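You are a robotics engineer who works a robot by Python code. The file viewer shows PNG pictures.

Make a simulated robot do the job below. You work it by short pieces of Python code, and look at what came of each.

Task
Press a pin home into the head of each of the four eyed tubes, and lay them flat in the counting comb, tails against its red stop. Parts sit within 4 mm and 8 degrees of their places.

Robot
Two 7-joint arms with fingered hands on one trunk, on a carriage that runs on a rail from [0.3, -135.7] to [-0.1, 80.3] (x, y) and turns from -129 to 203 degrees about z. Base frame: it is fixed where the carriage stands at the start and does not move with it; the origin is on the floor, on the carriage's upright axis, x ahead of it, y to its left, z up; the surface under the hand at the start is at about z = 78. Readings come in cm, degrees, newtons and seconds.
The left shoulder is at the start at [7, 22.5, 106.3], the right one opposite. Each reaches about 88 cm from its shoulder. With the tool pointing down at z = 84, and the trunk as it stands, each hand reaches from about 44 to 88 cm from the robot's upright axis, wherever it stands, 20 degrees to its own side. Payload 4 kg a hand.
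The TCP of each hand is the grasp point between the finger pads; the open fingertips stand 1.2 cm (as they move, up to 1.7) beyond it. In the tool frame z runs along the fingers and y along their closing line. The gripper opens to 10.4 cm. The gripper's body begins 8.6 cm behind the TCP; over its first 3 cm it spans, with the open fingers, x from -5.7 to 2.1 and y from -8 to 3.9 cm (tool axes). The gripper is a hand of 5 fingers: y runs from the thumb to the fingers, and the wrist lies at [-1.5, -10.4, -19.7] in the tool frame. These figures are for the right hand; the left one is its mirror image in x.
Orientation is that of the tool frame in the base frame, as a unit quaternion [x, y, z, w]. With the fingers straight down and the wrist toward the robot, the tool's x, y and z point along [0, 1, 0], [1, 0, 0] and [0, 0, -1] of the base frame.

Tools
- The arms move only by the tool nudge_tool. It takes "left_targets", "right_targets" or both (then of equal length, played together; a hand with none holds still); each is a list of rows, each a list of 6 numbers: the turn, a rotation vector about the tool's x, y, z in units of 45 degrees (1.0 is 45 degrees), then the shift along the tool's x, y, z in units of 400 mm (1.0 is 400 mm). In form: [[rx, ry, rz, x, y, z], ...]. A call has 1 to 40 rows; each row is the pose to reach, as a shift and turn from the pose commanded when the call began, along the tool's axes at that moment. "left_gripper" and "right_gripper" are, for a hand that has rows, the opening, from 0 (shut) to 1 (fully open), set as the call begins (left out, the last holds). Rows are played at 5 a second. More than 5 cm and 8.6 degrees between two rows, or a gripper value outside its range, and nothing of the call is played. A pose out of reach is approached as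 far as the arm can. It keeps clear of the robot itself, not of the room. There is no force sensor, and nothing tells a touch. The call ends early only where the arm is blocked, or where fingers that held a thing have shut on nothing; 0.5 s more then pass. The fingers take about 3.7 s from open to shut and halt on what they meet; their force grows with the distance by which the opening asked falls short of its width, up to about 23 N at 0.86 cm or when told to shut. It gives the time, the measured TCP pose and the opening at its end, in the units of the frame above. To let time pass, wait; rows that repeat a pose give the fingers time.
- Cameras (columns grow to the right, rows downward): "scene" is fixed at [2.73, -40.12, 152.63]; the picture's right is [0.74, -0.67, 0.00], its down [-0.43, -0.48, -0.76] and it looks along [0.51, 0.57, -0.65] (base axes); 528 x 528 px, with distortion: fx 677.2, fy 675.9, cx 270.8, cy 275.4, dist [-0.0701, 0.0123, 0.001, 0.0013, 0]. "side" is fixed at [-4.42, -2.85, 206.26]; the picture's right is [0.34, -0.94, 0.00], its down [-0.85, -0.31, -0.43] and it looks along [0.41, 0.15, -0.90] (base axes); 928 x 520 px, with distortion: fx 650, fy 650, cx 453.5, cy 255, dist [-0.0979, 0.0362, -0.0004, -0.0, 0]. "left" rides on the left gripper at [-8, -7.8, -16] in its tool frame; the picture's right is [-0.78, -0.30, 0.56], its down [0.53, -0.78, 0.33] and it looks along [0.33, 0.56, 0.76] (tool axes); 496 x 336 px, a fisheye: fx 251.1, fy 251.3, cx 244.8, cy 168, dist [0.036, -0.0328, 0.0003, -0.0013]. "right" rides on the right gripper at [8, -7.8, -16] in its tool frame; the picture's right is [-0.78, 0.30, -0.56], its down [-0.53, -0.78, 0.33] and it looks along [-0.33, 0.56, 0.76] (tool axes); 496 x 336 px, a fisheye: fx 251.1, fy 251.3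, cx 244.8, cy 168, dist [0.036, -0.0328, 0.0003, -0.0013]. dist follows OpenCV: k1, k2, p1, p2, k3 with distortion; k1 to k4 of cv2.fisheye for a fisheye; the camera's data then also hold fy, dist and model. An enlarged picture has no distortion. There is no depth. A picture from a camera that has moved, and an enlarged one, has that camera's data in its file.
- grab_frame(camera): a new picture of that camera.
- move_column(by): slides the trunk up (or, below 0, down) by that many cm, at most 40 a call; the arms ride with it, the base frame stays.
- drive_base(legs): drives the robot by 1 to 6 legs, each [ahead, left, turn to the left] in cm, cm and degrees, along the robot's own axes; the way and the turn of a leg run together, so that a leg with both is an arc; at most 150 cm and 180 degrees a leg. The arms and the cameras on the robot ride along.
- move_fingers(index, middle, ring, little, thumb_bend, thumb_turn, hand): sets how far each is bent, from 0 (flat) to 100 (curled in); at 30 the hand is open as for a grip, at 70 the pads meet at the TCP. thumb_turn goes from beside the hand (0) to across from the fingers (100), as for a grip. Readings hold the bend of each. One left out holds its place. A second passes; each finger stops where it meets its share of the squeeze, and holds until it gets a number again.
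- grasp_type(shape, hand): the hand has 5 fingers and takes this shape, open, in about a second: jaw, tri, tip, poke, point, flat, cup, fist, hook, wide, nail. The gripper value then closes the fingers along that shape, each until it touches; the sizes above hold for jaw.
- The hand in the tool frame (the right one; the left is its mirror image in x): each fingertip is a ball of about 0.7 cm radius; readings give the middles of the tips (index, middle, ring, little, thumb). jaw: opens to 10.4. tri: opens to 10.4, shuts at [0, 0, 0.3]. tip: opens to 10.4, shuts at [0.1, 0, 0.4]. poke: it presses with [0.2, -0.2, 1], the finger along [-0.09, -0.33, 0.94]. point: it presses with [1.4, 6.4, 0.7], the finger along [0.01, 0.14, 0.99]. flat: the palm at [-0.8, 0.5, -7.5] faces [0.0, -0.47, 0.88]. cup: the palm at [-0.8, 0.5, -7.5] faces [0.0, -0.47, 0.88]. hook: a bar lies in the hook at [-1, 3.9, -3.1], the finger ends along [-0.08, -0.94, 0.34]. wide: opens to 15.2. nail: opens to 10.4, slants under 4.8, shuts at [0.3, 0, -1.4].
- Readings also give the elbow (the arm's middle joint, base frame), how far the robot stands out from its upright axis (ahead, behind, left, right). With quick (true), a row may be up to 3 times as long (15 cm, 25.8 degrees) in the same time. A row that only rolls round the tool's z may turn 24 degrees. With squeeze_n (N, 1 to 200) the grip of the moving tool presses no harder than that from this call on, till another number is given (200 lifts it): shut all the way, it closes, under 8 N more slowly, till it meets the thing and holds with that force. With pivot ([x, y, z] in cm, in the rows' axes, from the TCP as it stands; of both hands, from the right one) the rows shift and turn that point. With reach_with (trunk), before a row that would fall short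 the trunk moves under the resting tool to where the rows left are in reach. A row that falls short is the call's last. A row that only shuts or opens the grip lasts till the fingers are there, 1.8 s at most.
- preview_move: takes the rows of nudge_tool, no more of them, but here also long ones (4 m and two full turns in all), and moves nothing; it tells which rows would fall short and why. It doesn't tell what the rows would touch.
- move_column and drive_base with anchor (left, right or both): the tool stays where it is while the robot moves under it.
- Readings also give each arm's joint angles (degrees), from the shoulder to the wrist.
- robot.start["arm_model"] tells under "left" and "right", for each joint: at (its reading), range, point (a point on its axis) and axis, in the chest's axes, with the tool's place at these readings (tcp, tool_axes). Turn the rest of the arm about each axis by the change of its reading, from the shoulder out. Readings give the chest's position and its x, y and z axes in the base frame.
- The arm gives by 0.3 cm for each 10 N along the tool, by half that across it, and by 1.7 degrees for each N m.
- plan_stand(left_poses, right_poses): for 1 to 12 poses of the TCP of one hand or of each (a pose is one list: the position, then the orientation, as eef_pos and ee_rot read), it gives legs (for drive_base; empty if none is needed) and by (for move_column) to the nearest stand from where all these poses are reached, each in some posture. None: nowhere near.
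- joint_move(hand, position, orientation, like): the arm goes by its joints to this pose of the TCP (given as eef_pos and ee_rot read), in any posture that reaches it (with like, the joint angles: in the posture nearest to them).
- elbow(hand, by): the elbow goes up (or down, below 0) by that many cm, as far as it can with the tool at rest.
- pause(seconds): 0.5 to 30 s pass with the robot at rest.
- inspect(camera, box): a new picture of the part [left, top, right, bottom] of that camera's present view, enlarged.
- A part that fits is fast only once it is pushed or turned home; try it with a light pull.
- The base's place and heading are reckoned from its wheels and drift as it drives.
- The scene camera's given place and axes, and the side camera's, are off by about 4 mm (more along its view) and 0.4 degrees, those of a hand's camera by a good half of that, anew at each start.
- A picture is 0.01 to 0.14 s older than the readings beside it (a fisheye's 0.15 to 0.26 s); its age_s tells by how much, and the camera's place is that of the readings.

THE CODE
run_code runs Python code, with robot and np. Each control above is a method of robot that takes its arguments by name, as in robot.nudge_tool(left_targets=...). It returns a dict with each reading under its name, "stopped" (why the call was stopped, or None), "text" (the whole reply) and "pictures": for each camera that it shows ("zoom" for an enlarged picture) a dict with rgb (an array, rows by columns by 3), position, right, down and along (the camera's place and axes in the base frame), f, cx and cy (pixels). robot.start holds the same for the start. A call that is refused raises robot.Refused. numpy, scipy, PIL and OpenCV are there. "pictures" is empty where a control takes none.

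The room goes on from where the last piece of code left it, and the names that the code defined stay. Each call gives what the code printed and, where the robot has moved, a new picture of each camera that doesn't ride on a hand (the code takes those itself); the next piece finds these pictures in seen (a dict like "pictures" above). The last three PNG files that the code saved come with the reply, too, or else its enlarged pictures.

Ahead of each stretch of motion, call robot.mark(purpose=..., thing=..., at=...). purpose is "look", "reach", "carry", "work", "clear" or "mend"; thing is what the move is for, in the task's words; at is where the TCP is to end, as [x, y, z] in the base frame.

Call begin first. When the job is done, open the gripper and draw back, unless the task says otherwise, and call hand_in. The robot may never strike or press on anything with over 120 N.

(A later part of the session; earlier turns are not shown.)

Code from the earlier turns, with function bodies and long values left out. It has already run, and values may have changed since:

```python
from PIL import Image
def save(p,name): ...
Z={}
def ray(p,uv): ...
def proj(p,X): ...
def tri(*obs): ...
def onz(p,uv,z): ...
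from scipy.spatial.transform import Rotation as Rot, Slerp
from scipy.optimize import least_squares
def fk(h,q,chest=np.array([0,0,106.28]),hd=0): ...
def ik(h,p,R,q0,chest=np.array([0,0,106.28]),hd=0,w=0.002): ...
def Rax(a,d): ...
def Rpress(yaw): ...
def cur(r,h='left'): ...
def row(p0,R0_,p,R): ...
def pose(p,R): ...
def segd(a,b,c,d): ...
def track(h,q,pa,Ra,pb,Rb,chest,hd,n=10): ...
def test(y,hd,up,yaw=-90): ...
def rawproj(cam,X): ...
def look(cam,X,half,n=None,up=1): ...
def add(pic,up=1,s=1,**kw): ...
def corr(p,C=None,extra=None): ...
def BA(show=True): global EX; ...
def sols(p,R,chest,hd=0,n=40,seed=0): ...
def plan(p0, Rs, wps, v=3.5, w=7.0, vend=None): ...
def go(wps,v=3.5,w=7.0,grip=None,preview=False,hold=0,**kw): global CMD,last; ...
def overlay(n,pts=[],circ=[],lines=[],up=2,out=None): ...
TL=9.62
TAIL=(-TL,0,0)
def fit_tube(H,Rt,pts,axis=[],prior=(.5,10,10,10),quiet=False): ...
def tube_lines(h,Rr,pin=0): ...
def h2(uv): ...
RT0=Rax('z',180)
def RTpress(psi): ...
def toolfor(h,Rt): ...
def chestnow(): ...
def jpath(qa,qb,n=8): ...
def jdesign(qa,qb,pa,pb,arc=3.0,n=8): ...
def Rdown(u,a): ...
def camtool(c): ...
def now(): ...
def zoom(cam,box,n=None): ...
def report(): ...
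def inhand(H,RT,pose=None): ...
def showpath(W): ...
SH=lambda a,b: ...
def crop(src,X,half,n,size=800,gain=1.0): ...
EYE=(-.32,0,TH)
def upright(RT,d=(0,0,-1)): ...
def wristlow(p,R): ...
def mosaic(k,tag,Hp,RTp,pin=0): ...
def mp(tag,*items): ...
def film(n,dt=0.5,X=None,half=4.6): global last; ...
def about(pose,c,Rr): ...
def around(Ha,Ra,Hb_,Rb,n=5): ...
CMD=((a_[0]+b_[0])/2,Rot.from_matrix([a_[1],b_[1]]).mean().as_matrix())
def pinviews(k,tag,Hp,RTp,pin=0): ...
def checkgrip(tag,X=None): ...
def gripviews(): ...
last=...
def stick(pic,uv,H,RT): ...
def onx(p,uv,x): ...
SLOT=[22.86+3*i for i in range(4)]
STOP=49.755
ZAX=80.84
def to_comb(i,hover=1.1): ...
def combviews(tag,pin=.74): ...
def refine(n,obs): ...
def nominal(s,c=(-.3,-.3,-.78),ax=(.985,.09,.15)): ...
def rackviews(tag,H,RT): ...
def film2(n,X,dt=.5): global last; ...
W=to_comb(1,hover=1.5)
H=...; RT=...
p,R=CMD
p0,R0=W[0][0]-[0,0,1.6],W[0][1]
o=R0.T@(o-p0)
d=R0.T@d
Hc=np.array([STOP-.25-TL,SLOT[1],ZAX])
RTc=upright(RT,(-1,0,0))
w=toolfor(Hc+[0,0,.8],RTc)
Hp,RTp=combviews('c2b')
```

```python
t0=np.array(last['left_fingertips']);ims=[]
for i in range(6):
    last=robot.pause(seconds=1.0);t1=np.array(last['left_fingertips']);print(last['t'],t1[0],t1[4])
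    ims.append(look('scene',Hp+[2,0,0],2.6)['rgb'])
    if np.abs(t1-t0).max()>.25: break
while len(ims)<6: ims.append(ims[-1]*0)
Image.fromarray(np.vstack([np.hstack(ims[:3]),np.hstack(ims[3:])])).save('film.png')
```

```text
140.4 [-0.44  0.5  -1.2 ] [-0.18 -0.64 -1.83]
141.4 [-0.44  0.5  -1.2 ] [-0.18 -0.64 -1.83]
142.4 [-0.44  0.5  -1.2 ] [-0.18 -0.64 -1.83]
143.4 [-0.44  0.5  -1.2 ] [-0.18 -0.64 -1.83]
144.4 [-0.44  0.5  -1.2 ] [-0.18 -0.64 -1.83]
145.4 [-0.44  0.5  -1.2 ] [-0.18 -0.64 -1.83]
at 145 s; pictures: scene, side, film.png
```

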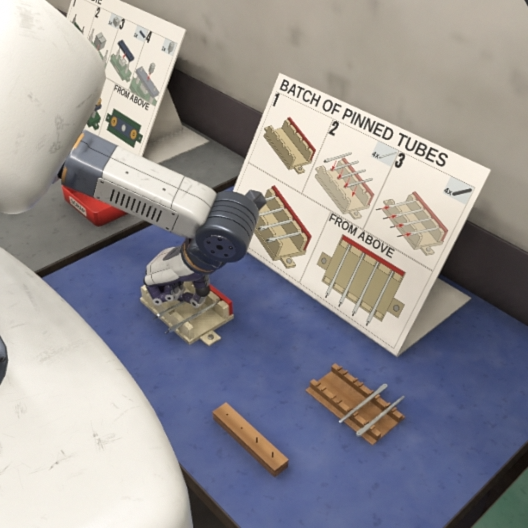

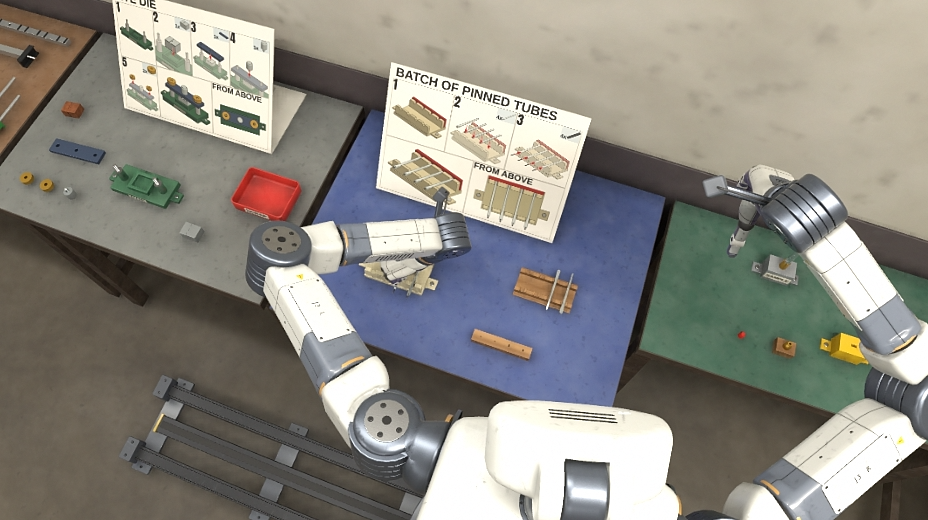

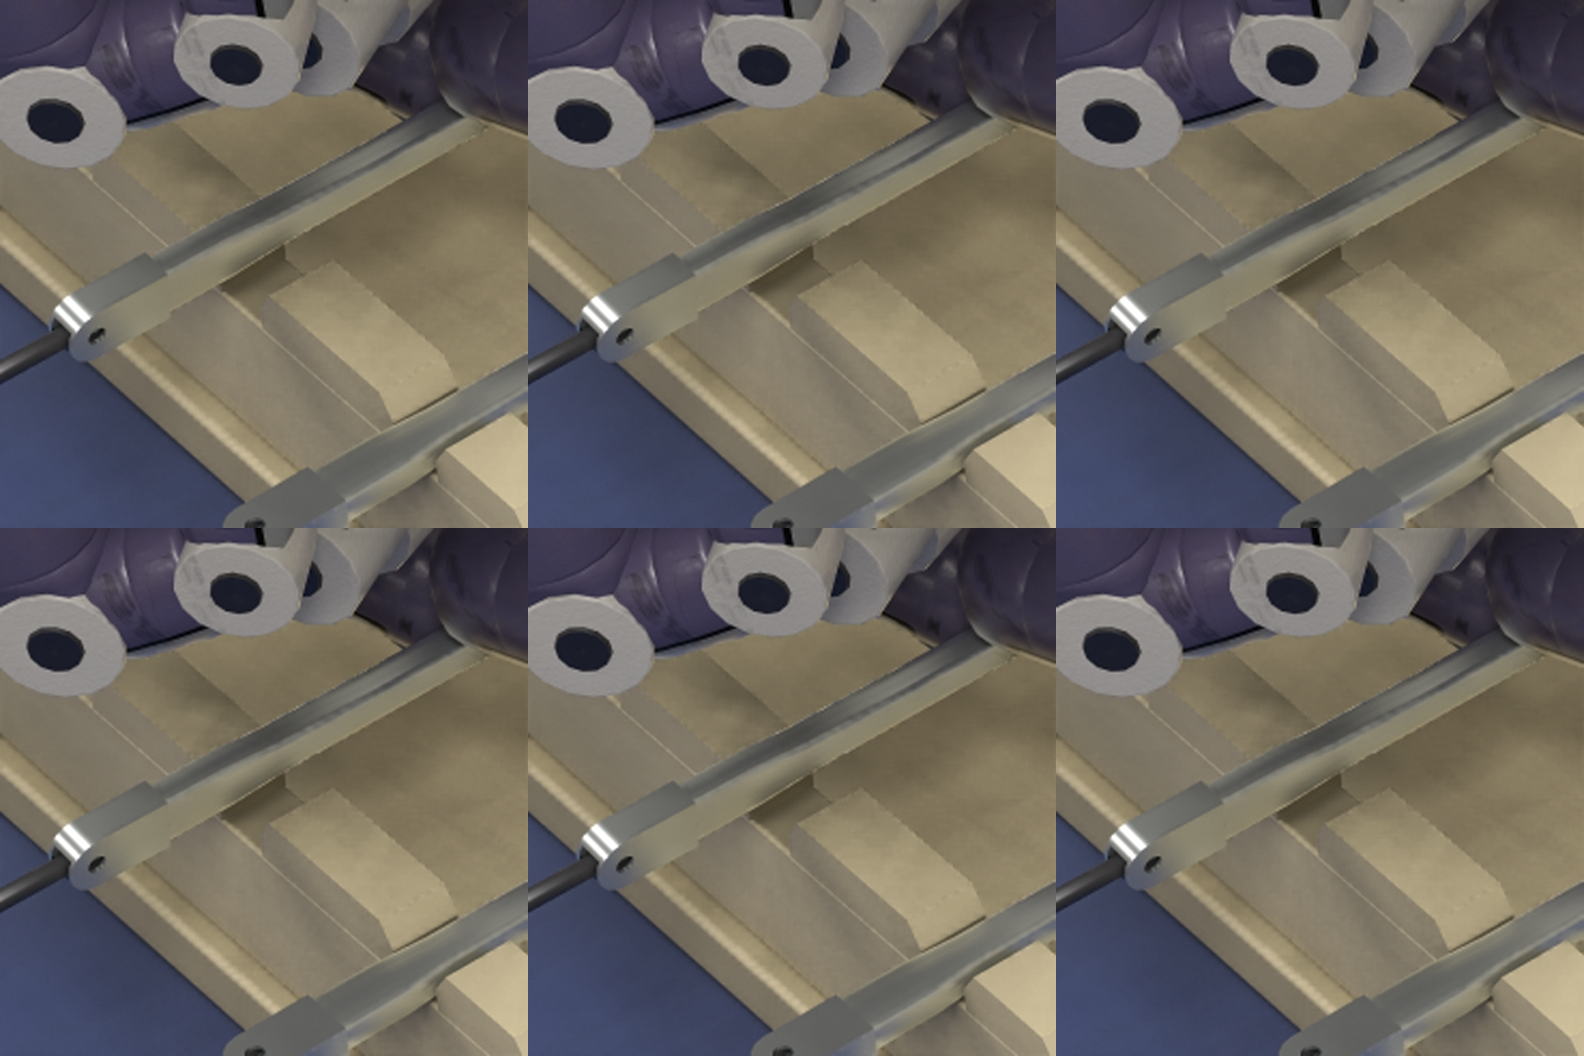

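```python
refine('Lc2b',[((48.72,SLOT[1]+.43,81.24),(656,377)),((48.72,SLOT[1]-.43,81.24),(670,490)),((48.72,SLOT[0]-.43,81.24),(719,916)),((48.72,SLOT[2]+.43,81.24),(616,21))])
look('scene',Hp+[.3,0,0],1.5,'Tc2b',2);look('side',Hp,3,'tmpD');crop('tmpD',Hp,1.3,'Uc2b',528);overlay('Uc2b',pts=[Hp],out='Uc2b')
look('scene',[50,21.5,81.4],2,'red',2);overlay('red',pts=[(49.77,20.96,81.47),(50.57,20.96,81.47)],out='red')
```

```text
cam refine [-0.074  0.155  0.071 -0.049 -0.009 -0.112] [ 0.4  0.3 -0.2 -0.2 -0.7 -0.   0.5 -0.2]
at 145 s; pictures: tmpD.png, Uc2b.png, red.png
```

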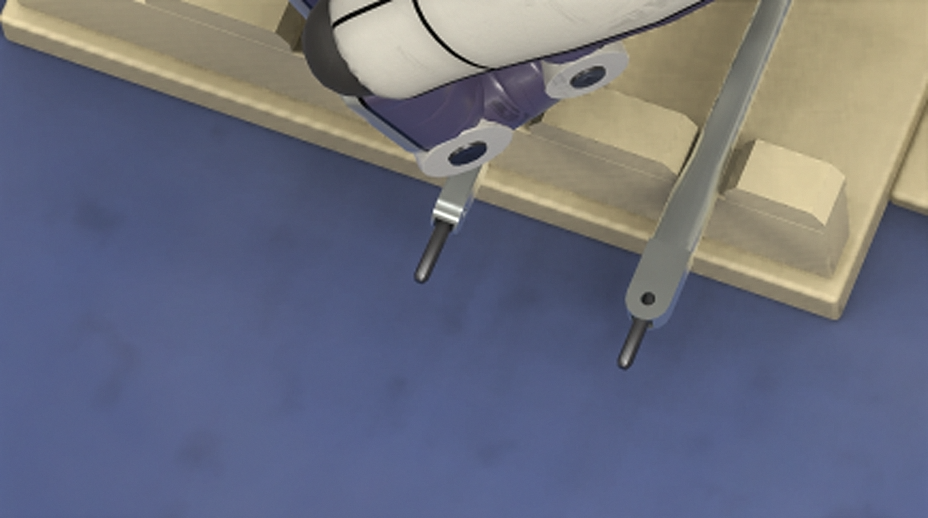

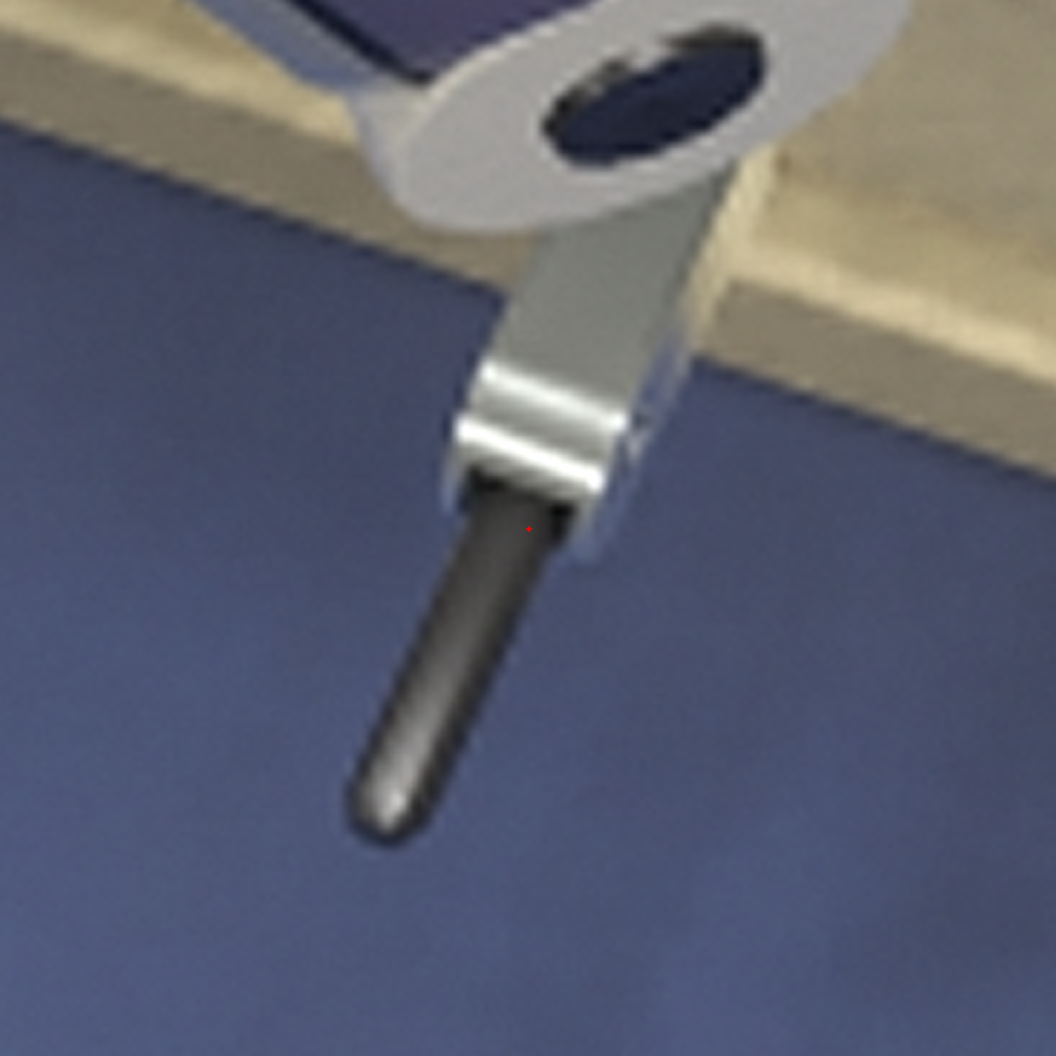

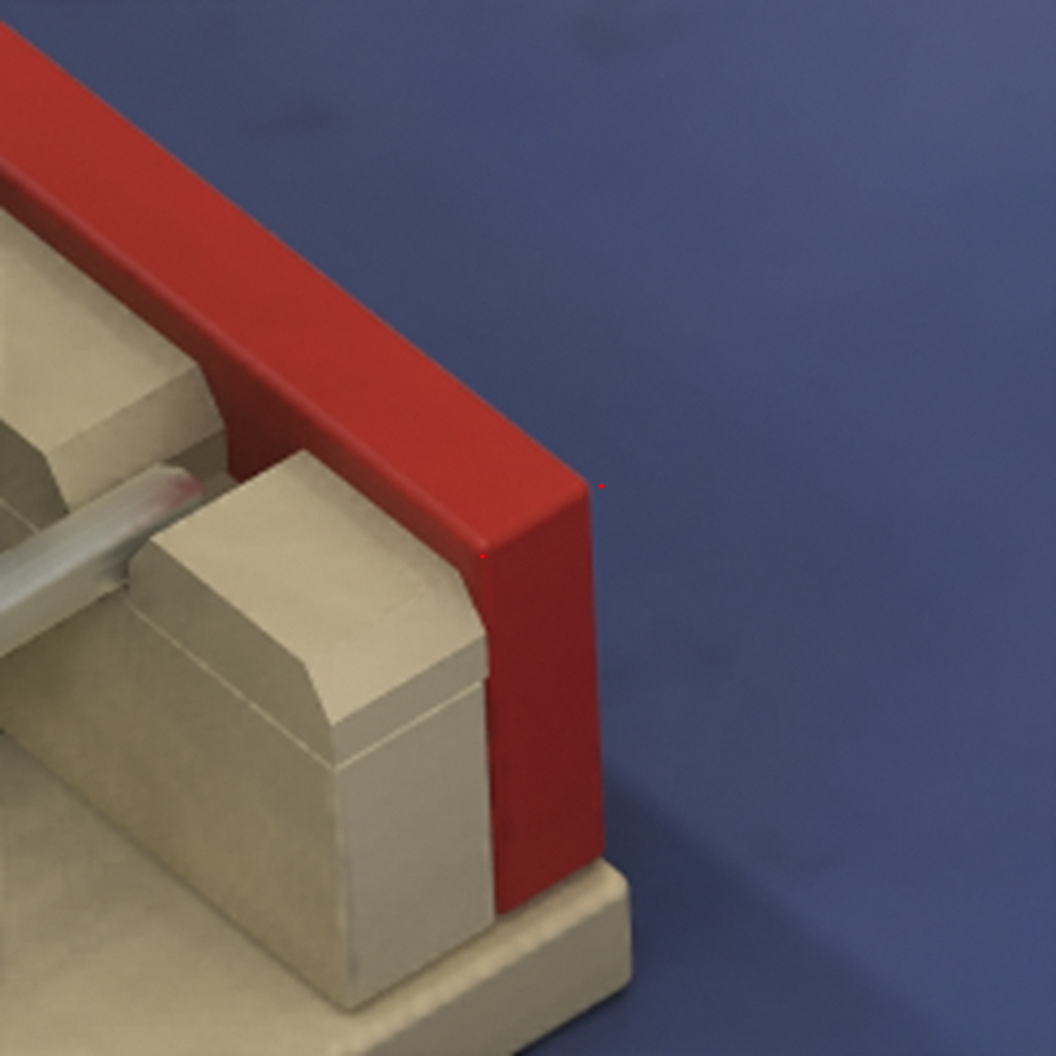

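```python
H,RT=fit_tube(Hp,RTp@Rax('x',-3),[(EYE,'Sc2b',h2((152,723)),.7),(EYE,'Uc2b',h2((636,438)),3),((.78,0,0),'Uc2b',h2((385,818)),4),((.78,0,0),'Sc2b',h2((37,769)),1),(TAIL,'Lc2b',h2((746,410)),1.5),(SH(-1,-1),'Sc2b',h2((207,632)),1),(SH(1,1),'Sc2b',h2((234,701)),1.5)],axis=[('Sc2b',h2((520,508)),1),('Lc2b',h2((320,484)),1.5)],prior=(.3,3,3,3))
HT,RTT=inhand(H,RT)
KN={'iDIP':((-1.04,2.2,-1.45),(.35,2.15,-1.5),.68),'iPIP':((-1.15,3.87,-3.38),(.4,3.8,-3.4),.77),'mPIP':((.18,2.47,-3.0),(1.75,2.4,-3.05),.78),'rPIP':((1.9,2.0,-3.4),(3.4,1.8,-3.5),.75),'lPIP':((3.65,1.0,-4.5),(5.04,.79,-4.57),.7),'tIP':((-.8,-2.9,-2.2),(.93,-2.72,-2.21),.82)}
def knuck(p,R):
    for k,(a,b,r) in KN.items(): print(k,(p+R@a-[0,0,r]).round(2),(p+R@b-[0,0,r]).round(2))
RTl=Rax('x',-52)@upright(RT,(-1,0,-.018));print('top',RTl[:,2])
Hl=np.array([41.7,27.15,81.24+.36])
wl=toolfor(Hl,RTl);knuck(*wl)
RTm=Rax('x',-15)@upright(RT,(-1,0,0))
W=[toolfor([H[0]+.1,26.1,82.25],RTm),toolfor(Hl+[0,0,.6],Rax('x',-40)@upright(RT,(-1,0,-.018))),toolfor(Hl+[0,0,.3],RTl)]
go(W,v=.6,w=5,preview=True)
```

```text
res [-0.9  1.1  0.7  0.8  1.  -1.7  1.  -0.1  3.1  0.8 -2.4  0.5 -0.5  0.8  4.5 -1.6] sd [0.01 0.02 0.02 2.45 0.19 0.41]
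mouth [39.959 25.943 81.406] axis [-1.     0.016 -0.019] top [-0.015 -0.999 -0.044] tail [49.576 25.79  81.585]
in hand: mouth [ 4.767  1.496 -0.856] axis [ 0.94   0.341 -0.01 ] top [ 0.341 -0.938  0.062] at x=0 [ 0.    -0.235 -0.808]
top [ 0.001 -0.649  0.761]
iDIP [46.9  29.33 79.25] [45.61 29.03 79.68]
iPIP [46.38 31.83 79.03] [44.95 31.45 79.49]
mPIP [45.62 30.44 80.19] [44.17 30.09 80.68]
rPIP [44.15 30.11 81.26] [42.81 29.74 81.86]
lPIP [42.82 30.04 83.18] [41.58 29.66 83.74]
tIP [48.39 27.03 83.48] [46.71 26.75 83.8 ]
13 every row is in reach
left fingertips at the last pose, as now bent (base frame): [[46.9, 28.0, 81.5], [45.8, 31.0, 85.0], [44.3, 31.0, 86.1], [43.2, 31.0, 86.8], [47.0, 27.9, 82.7]]
at 145 s; pictures: scene, side
```

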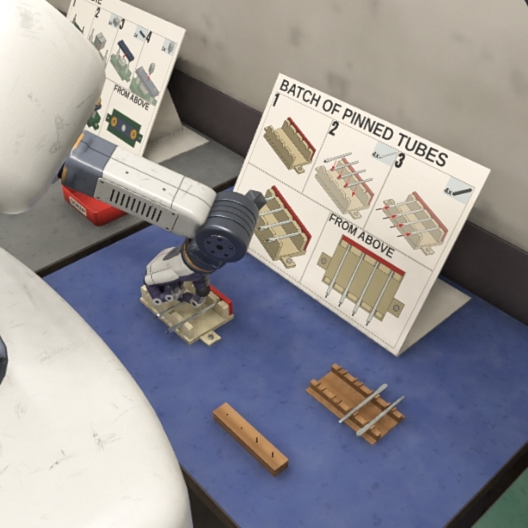

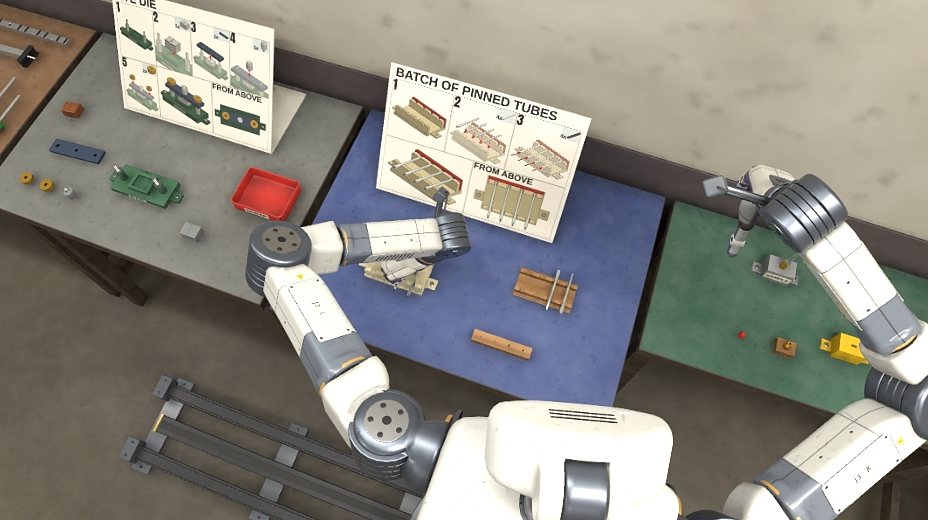

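```python
robot.mark(purpose='mend',thing='second eyed tube, to turn it flat',at=[float(x) for x in wl[0]])
go(W,v=.6,w=5,hold=2)
Hp,RTp=combviews('c2c')
overlay('Sc2c',lines=tube_lines(Hp,RTp),out='Sc2c')
```

```text
t 148.5 stopped None pos [46.666 26.624 81.287] err [-0.047 -0.084 -0.005] [-0.24  0.04 -0.11] w 0.02
  q [71.5, 71.0, -94.9, 84.6, 106.7, -74.2, 113.1] elb [19.35, 41.86, 113.73] chest z 118.21 tips [[-0.44, 0.5, -1.2], [0.8, -0.23, -5.68], [-0.18, -0.64, -1.83]]
at 149 s; pictures: scene, side, Dc2c.png, Lc2c.png, Sc2c.png
```

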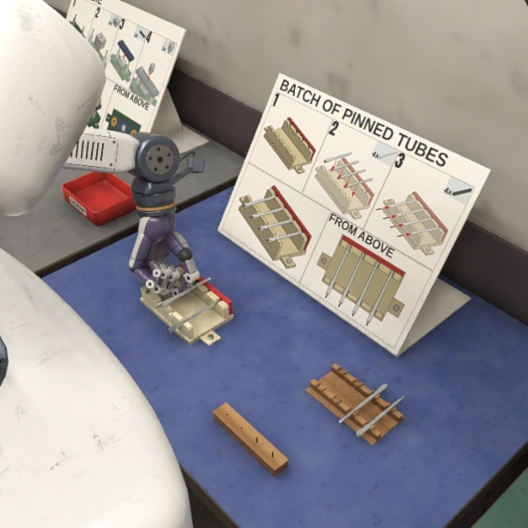

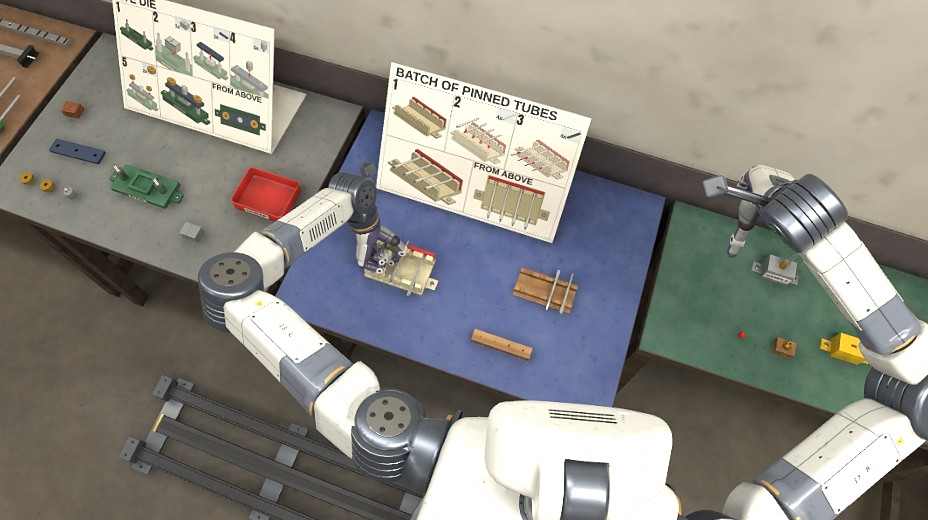

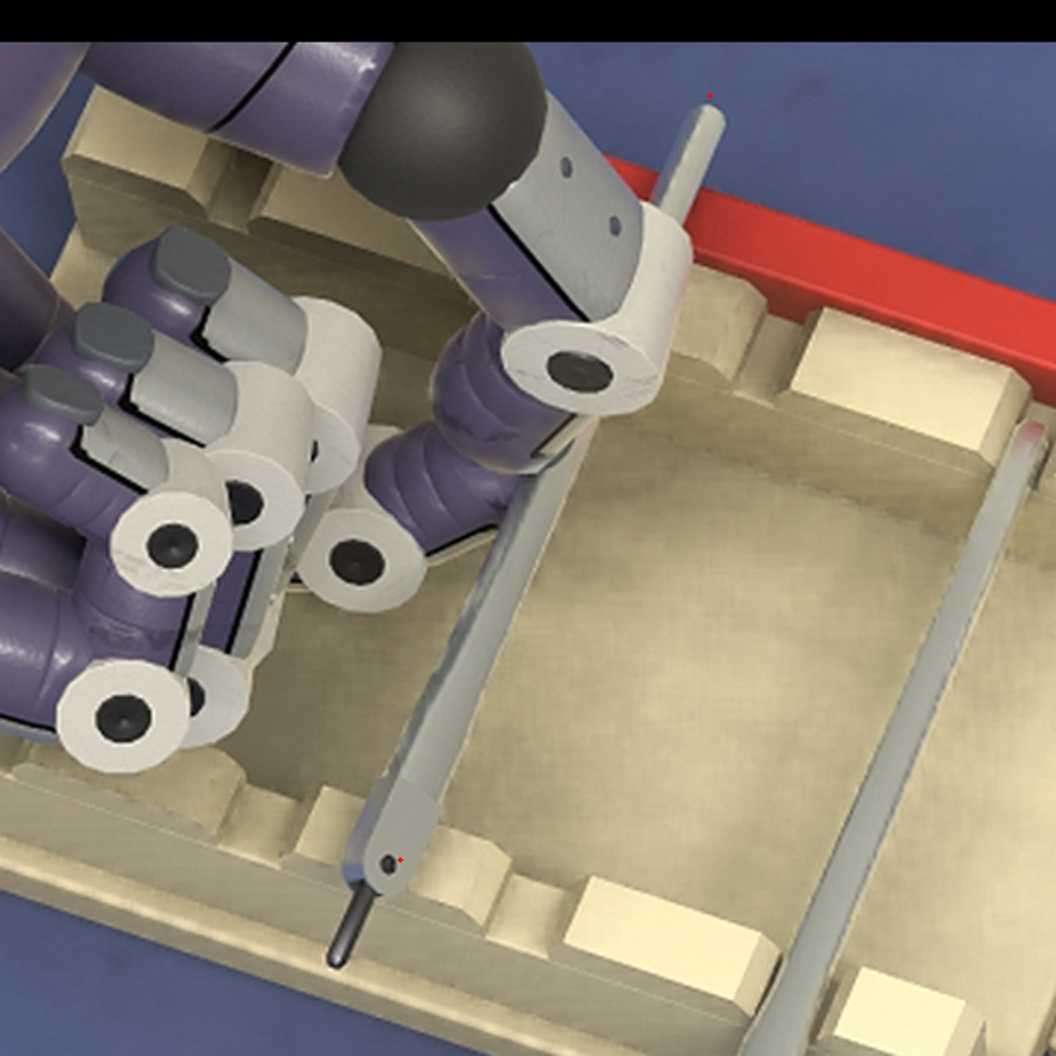

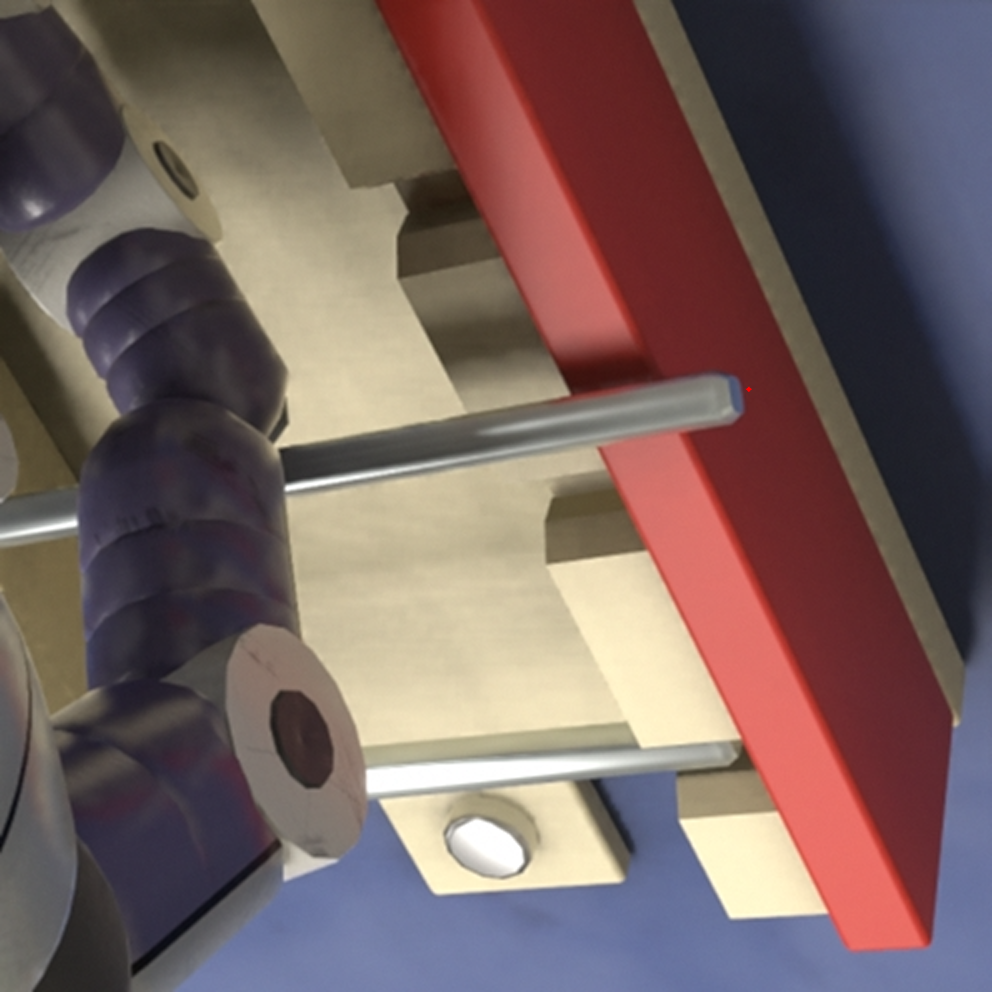

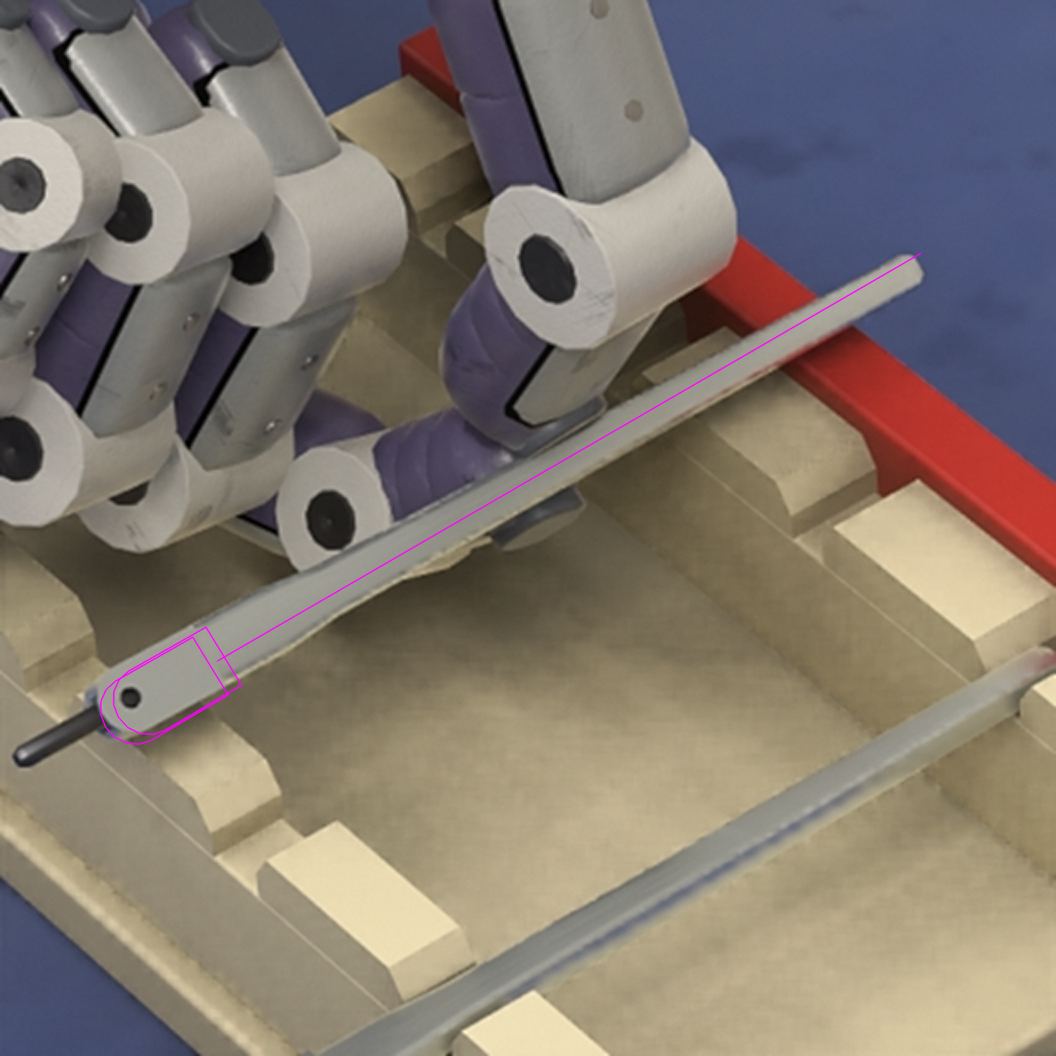

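```python
refine('Lc2c',[((48.72,SLOT[1]-.43,81.24),(547,565)),((48.72,SLOT[2]-.43,81.24),(399,279)),((48.72,SLOT[0]-.43,81.24),(679,819)),((48.72,SLOT[2]+.43,81.24),(351,188))])
H,RT=fit_tube(Hp,RTp,[(EYE,'Sc2c',h2((130,697)),.7),(EYE,'Dc2c',h2((388,864)),.7),((.78,0,0),'Dc2c',h2((336,961)),1.2),((.78,0,0),'Sc2c',h2((20,759)),1.2),(TAIL,'Lc2c',h2((736,396)),1.5),(TAIL,'Dc2c',h2((711,114)),1.5),(TAIL,'Sc2c',h2((915,264)),1.2)],prior=(.3,3,3,3))
_=inhand(H,RT)
p,R=CMD
for nm,a,b in [('iDIP',(331,519),(357,562)),('thumbIP',(548,267),(580,371)),('lDIP',(20,185),(172,545))]:
    s=least_squares(lambda X:np.r_[proj(corr(Z['Sc2c']),X)-h2(a),proj(corr(Z['Dc2c']),X)-h2(b)],p)
    print(nm,s.x,R.T@(s.x-p),s.fun.round(1))
print('red corner',ray(corr(Z['Lc2c']),h2((850,950))))
print(tri((corr(Z['Lc2c']),h2((848,951))),(corr(Z['red']),h2((484,550)))),tri((corr(Z['Lc2c']),h2((931,946))),(corr(Z['red']),h2((590,484)))))
```

```text
cam refine [-0.032  0.06  -0.063  0.094  0.004  0.151] [ 0.2 -0.3 -0.7 -0.2  0.8 -0.4 -0.2  0.7]
res [-0.8  0.2 -0.4  1.1  0.3 -0.4  1.7 -1.   1.7  0.8 -1.2 -1.4 -1.2  1.1] sd [0.01 0.02 0.02 2.62 0.18 0.13]
mouth [41.57  27.233 81.968] axis [-1.    -0.003  0.005] top [ 0.006 -0.648  0.761] tail [51.19  27.263 81.917]
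in hand: mouth [ 4.888  1.535 -0.967] axis [ 0.942  0.335 -0.028] top [ 0.336 -0.94   0.061] at x=0 [ 0.    -0.205 -0.821]
iDIP [45.443 29.004 80.926] [ 0.581  1.991 -1.649] [-0.  0.  0. -0.]
thumbIP [46.623 26.662 84.914] [ 1.025 -2.736 -2.141] [-0.1  0.1  0.1 -0.1]
lDIP [42.847 29.462 86.278] [ 4.292 -0.92  -5.303] [-0.  0.  0. -0.]
red corner (array([56.856, 37.127, 95.058]), array([-0.319, -0.726, -0.609]))
(array([49.756, 20.966, 81.514]), [0.022, 0.022]) (array([50.486, 20.983, 81.516]), [0.02, 0.02])
at 149 s; pictures: none, as the robot has not moved
```

```python
HT,RTT=inhand(H,RT)
RTl=upright(RT,(-1,0,-.018));Hl=np.array([41.62,27.15,81.60])
wl=toolfor(Hl,RTl);knuck(*wl)
go([wl],v=.15,w=1,hold=1)
look('scene',Hl+[4,0,0],5.3,'Sc2d0',2)
go([CMD],grip=0.07,hold=1)
Hp,RTp=combviews('c2d')
save(Z['Sc2d0'],'Sc2d0.png');overlay('Dc2d',out='Dc2d');overlay('Sc2d',out='Sc2d')
```

```text
in hand: mouth [ 4.888  1.535 -0.967] axis [ 0.942  0.335 -0.028] top [ 0.336 -0.94   0.061] at x=0 [ 0.    -0.205 -0.821]
iDIP [47.   29.23 79.31] [45.7  28.93 79.7 ]
iPIP [46.49 31.73 79.07] [45.04 31.36 79.5 ]
mPIP [45.69 30.35 80.22] [44.23 30.   80.67]
rPIP [44.2  30.02 81.25] [42.84 29.65 81.82]
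lPIP [42.83 29.95 83.14] [41.57 29.58 83.67]
tIP [48.38 26.92 83.57] [46.68 26.65 83.85]
t 149.3 stopped None pos [46.781 26.463 81.153] err [ 0.005 -0.146  0.109] [-0.01 -0.01  0.11] w 0.02
  q [71.2, 71.2, -94.8, 85.3, 106.0, -72.7, 113.3] elb [19.12, 41.81, 113.83] chest z 118.22 tips [[-0.44, 0.5, -1.2], [0.8, -0.23, -5.68], [-0.2, -0.52, -1.89]]
t 150.6 stopped None pos [46.771 26.456 81.18 ] err [-0.005 -0.152  0.135] [0.07 0.05 0.13] w 0.89
  q [71.2, 71.2, -94.8, 85.3, 105.9, -72.8, 113.4] elb [19.12, 41.81, 113.83] chest z 118.22 tips [[-0.34, 1.09, -1.41], [0.88, -0.28, -4.73], [-0.21, -1.21, -1.46]]
at 151 s; pictures: scene, side, Sc2d0.png, Dc2d.png, Sc2d.png
```

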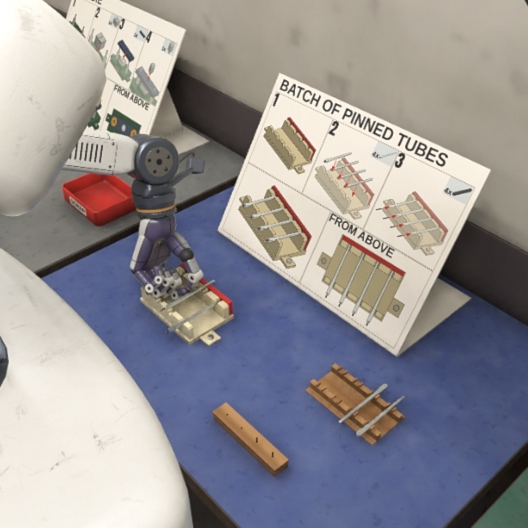

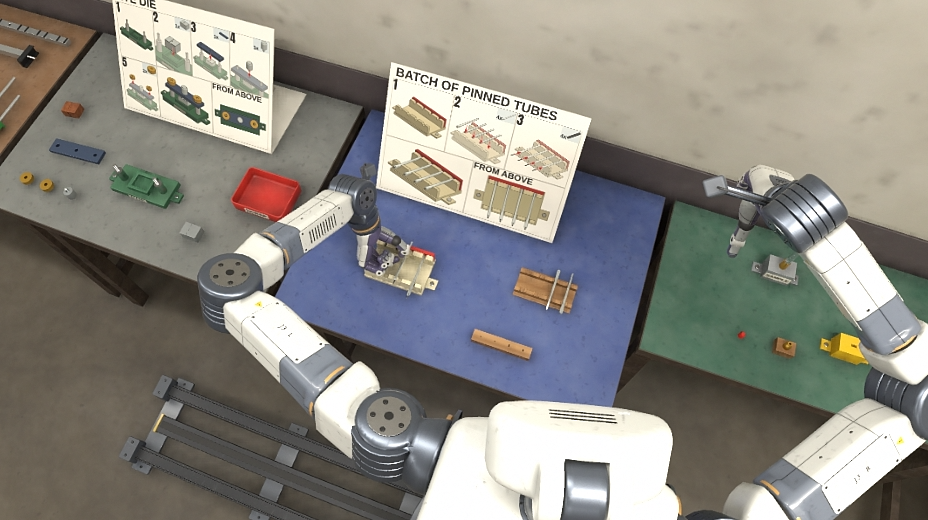

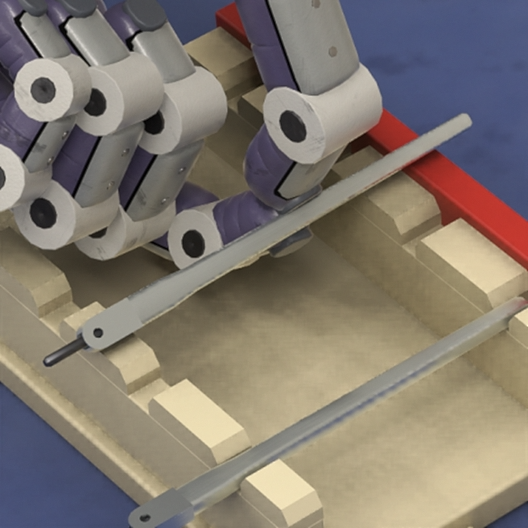

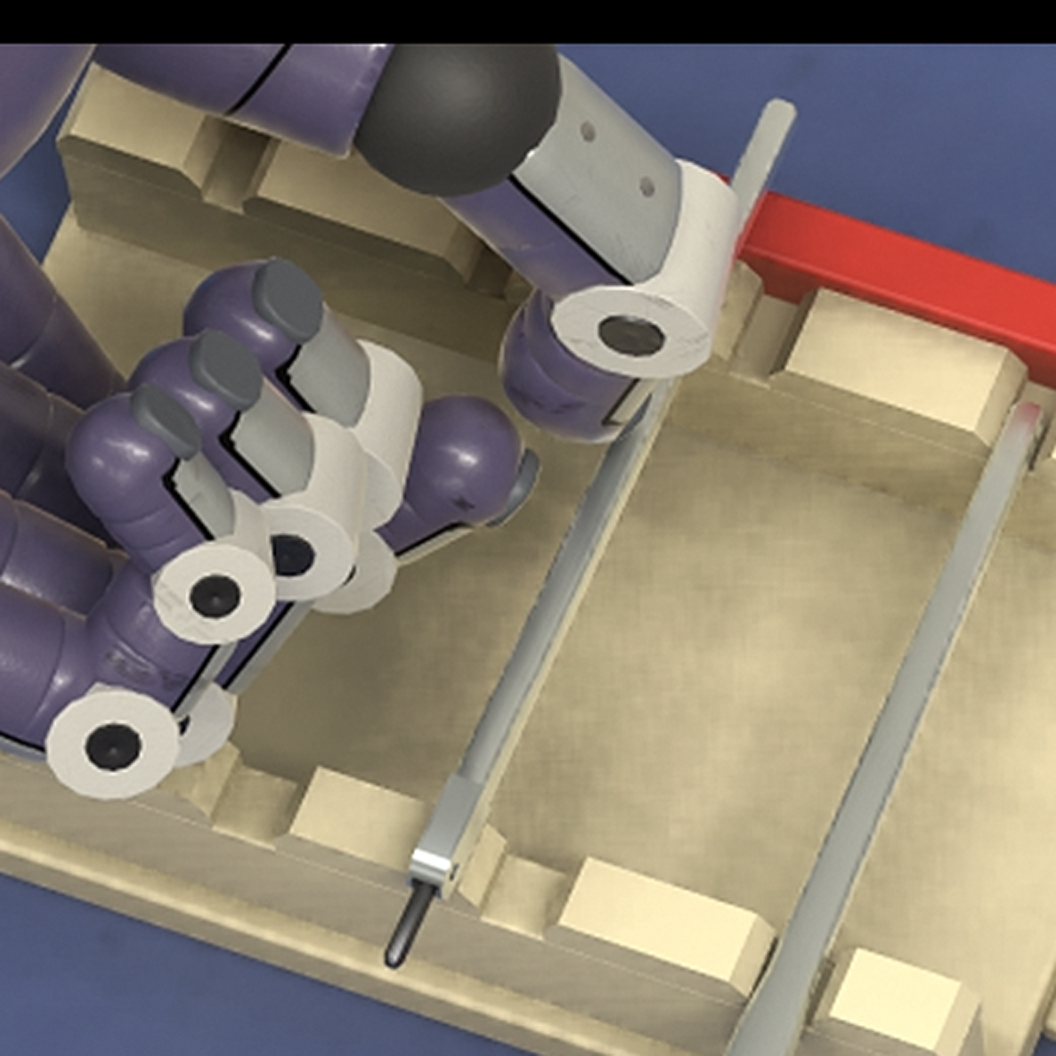

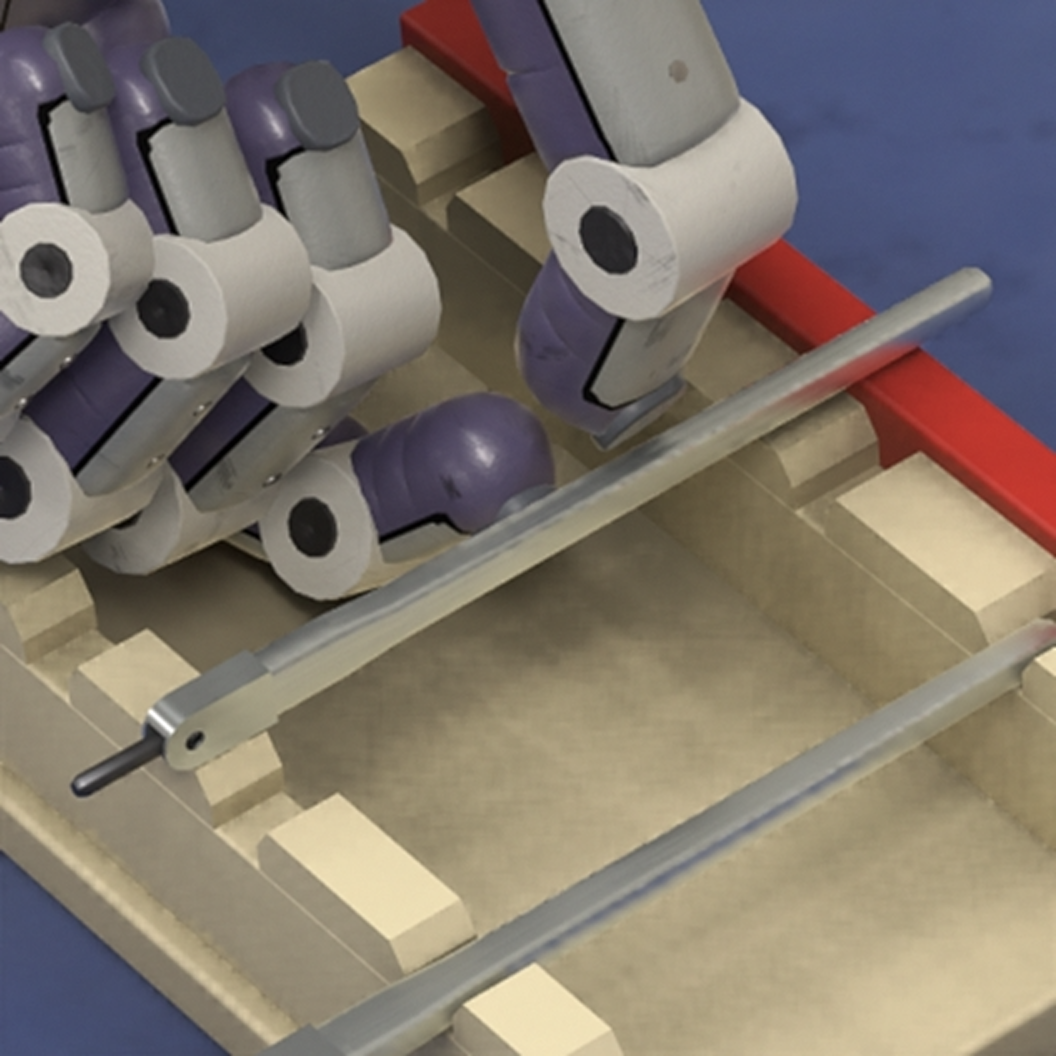

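```python
RTe=upright(Rax('x',90)@RT0,(-1,0,-.018))
H,RT=fit_tube(np.array([41.62,26.6,81.555]),RTe,[(EYE,'Sc2d',h2((194,740)),.7),(EYE,'Dc2d',h2((455,873)),1),((.78,0,0),'Dc2d',h2((393,960)),1.2),((.78,0,0),'Sc2d',h2((79,788)),1.2),(TAIL,'Dc2d',h2((783,107)),1.5),(TAIL,'Sc2d',h2((983,279)),1.2),(SH(-1,-1),'Sc2d',h2((246,651)),1),(SH(1,1),'Sc2d',h2((279,719)),1)],prior=(.3,2,2,3))
He,RTe=H,RT
_=inhand(H,RT)
HT,RTT=nominal(5.5,c=(-.3,-.33,-.82),ax=(.995,.07,.04))
wg=toolfor(He,Rot.from_rotvec(RTe[:,0]*np.radians(53)).as_matrix()@upright(RT0,RTe[:,0]))
print(wg[0]-CMD[0],np.degrees(Rot.from_matrix(CMD[1].T@wg[1]).as_rotvec()));knuck(*wg);_=inhand(He,RTe,wg)
```

```text
res [-0.   0.5 -0.3  0.1  0.7 -0.1  1.4 -1.   0.3 -1.   0.1  0.2 -0.8 -0.6 -1.1  1. ] sd [0.01 0.02 0.03 1.77 0.18 0.24]
mouth [41.759 26.638 81.554] axis [-0.999  0.022 -0.027] top [-0.022 -1.     0.008] tail [51.373 26.427 81.813]
in hand: mouth [ 4.86   1.239 -0.525] axis [ 0.934  0.354 -0.04 ] top [ 0.245 -0.557  0.793] at x=0 [ 0.    -0.603 -0.315]
[ 0.135 -0.545 -0.082] [-0.844  4.555 16.719]
iDIP [47.93 28.53 79.34] [46.55 28.56 79.49]
iPIP [48.06 31.08 79.07] [46.52 31.07 79.22]
mPIP [46.77 29.95 80.02] [45.2  29.96 80.19]
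rPIP [45.08 30.01 80.76] [43.6  29.98 81.06]
lPIP [43.42 30.3  82.36] [42.04 30.25 82.64]
tIP [47.9  26.07 83.73] [46.17 26.2  83.69]
in hand: mouth [ 5.182  0.056 -0.6  ] axis [0.997 0.07  0.04 ] top [ 0.011 -0.607  0.795] at x=0 [ 0.    -0.309 -0.808]
at 151 s; pictures: none, as the robot has not moved
```

```python
RTr=Rot.from_rotvec(RTe[:,0]*np.radians(54)).as_matrix()@upright(RT0,RTe[:,0])
HT,RTT=nominal(5.5,c=(-.3,-.08,-.45),ax=(.97,.24,0));w1=toolfor(He,RTr)
HT,RTT=nominal(5.5,c=(-.3,-.1,-.79),ax=(.995,.07,.04));wg=toolfor(He,RTr)
knuck(*w1);knuck(*wg)
robot.mark(purpose='mend',thing='second eyed tube, to turn it flat',at=[float(x) for x in wg[0]])
go([w1,wg],v=.25,w=4,hold=1)
Hp,RTp=combviews('c2e')
rackviews('c2f',He,RTe)
```

```text
iDIP [47.51 28.73 79.68] [46.16 28.57 79.98]
iPIP [47.28 31.26 79.39] [45.78 31.05 79.71]
mPIP [46.26 29.99 80.48] [44.74 29.8  80.83]
rPIP [44.68 29.84 81.41] [43.25 29.62 81.88]
lPIP [43.18 29.94 83.19] [41.86 29.71 83.63]
tIP [48.33 26.37 84.06] [46.6  26.27 84.21]
iDIP [47.94 28.39 79.51] [46.56 28.42 79.65]
iPIP [48.07 30.93 79.2 ] [46.53 30.93 79.35]
mPIP [46.78 29.82 80.17] [45.22 29.84 80.34]
rPIP [45.09 29.89 80.9 ] [43.61 29.87 81.2 ]
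lPIP [43.43 30.22 82.5 ] [42.05 30.17 82.78]
tIP [47.91 26.01 83.95] [46.18 26.14 83.9 ]
t 152.5 stopped None pos [46.971 25.914 81.162] err [ 0.052 -0.027 -0.012] [-0.26  0.07  0.12] w 0.9
  q [69.3, 73.2, -93.2, 88.5, 103.4, -66.2, 98.8] elb [18.08, 42.54, 113.81] chest z 118.21 tips [[-0.34, 1.09, -1.41], [0.94, -0.38, -4.72], [-0.21, -1.21, -1.46]]
at 152 s; pictures: scene, side, Lc2e.png, Sc2f.png, Lc2f.png
```

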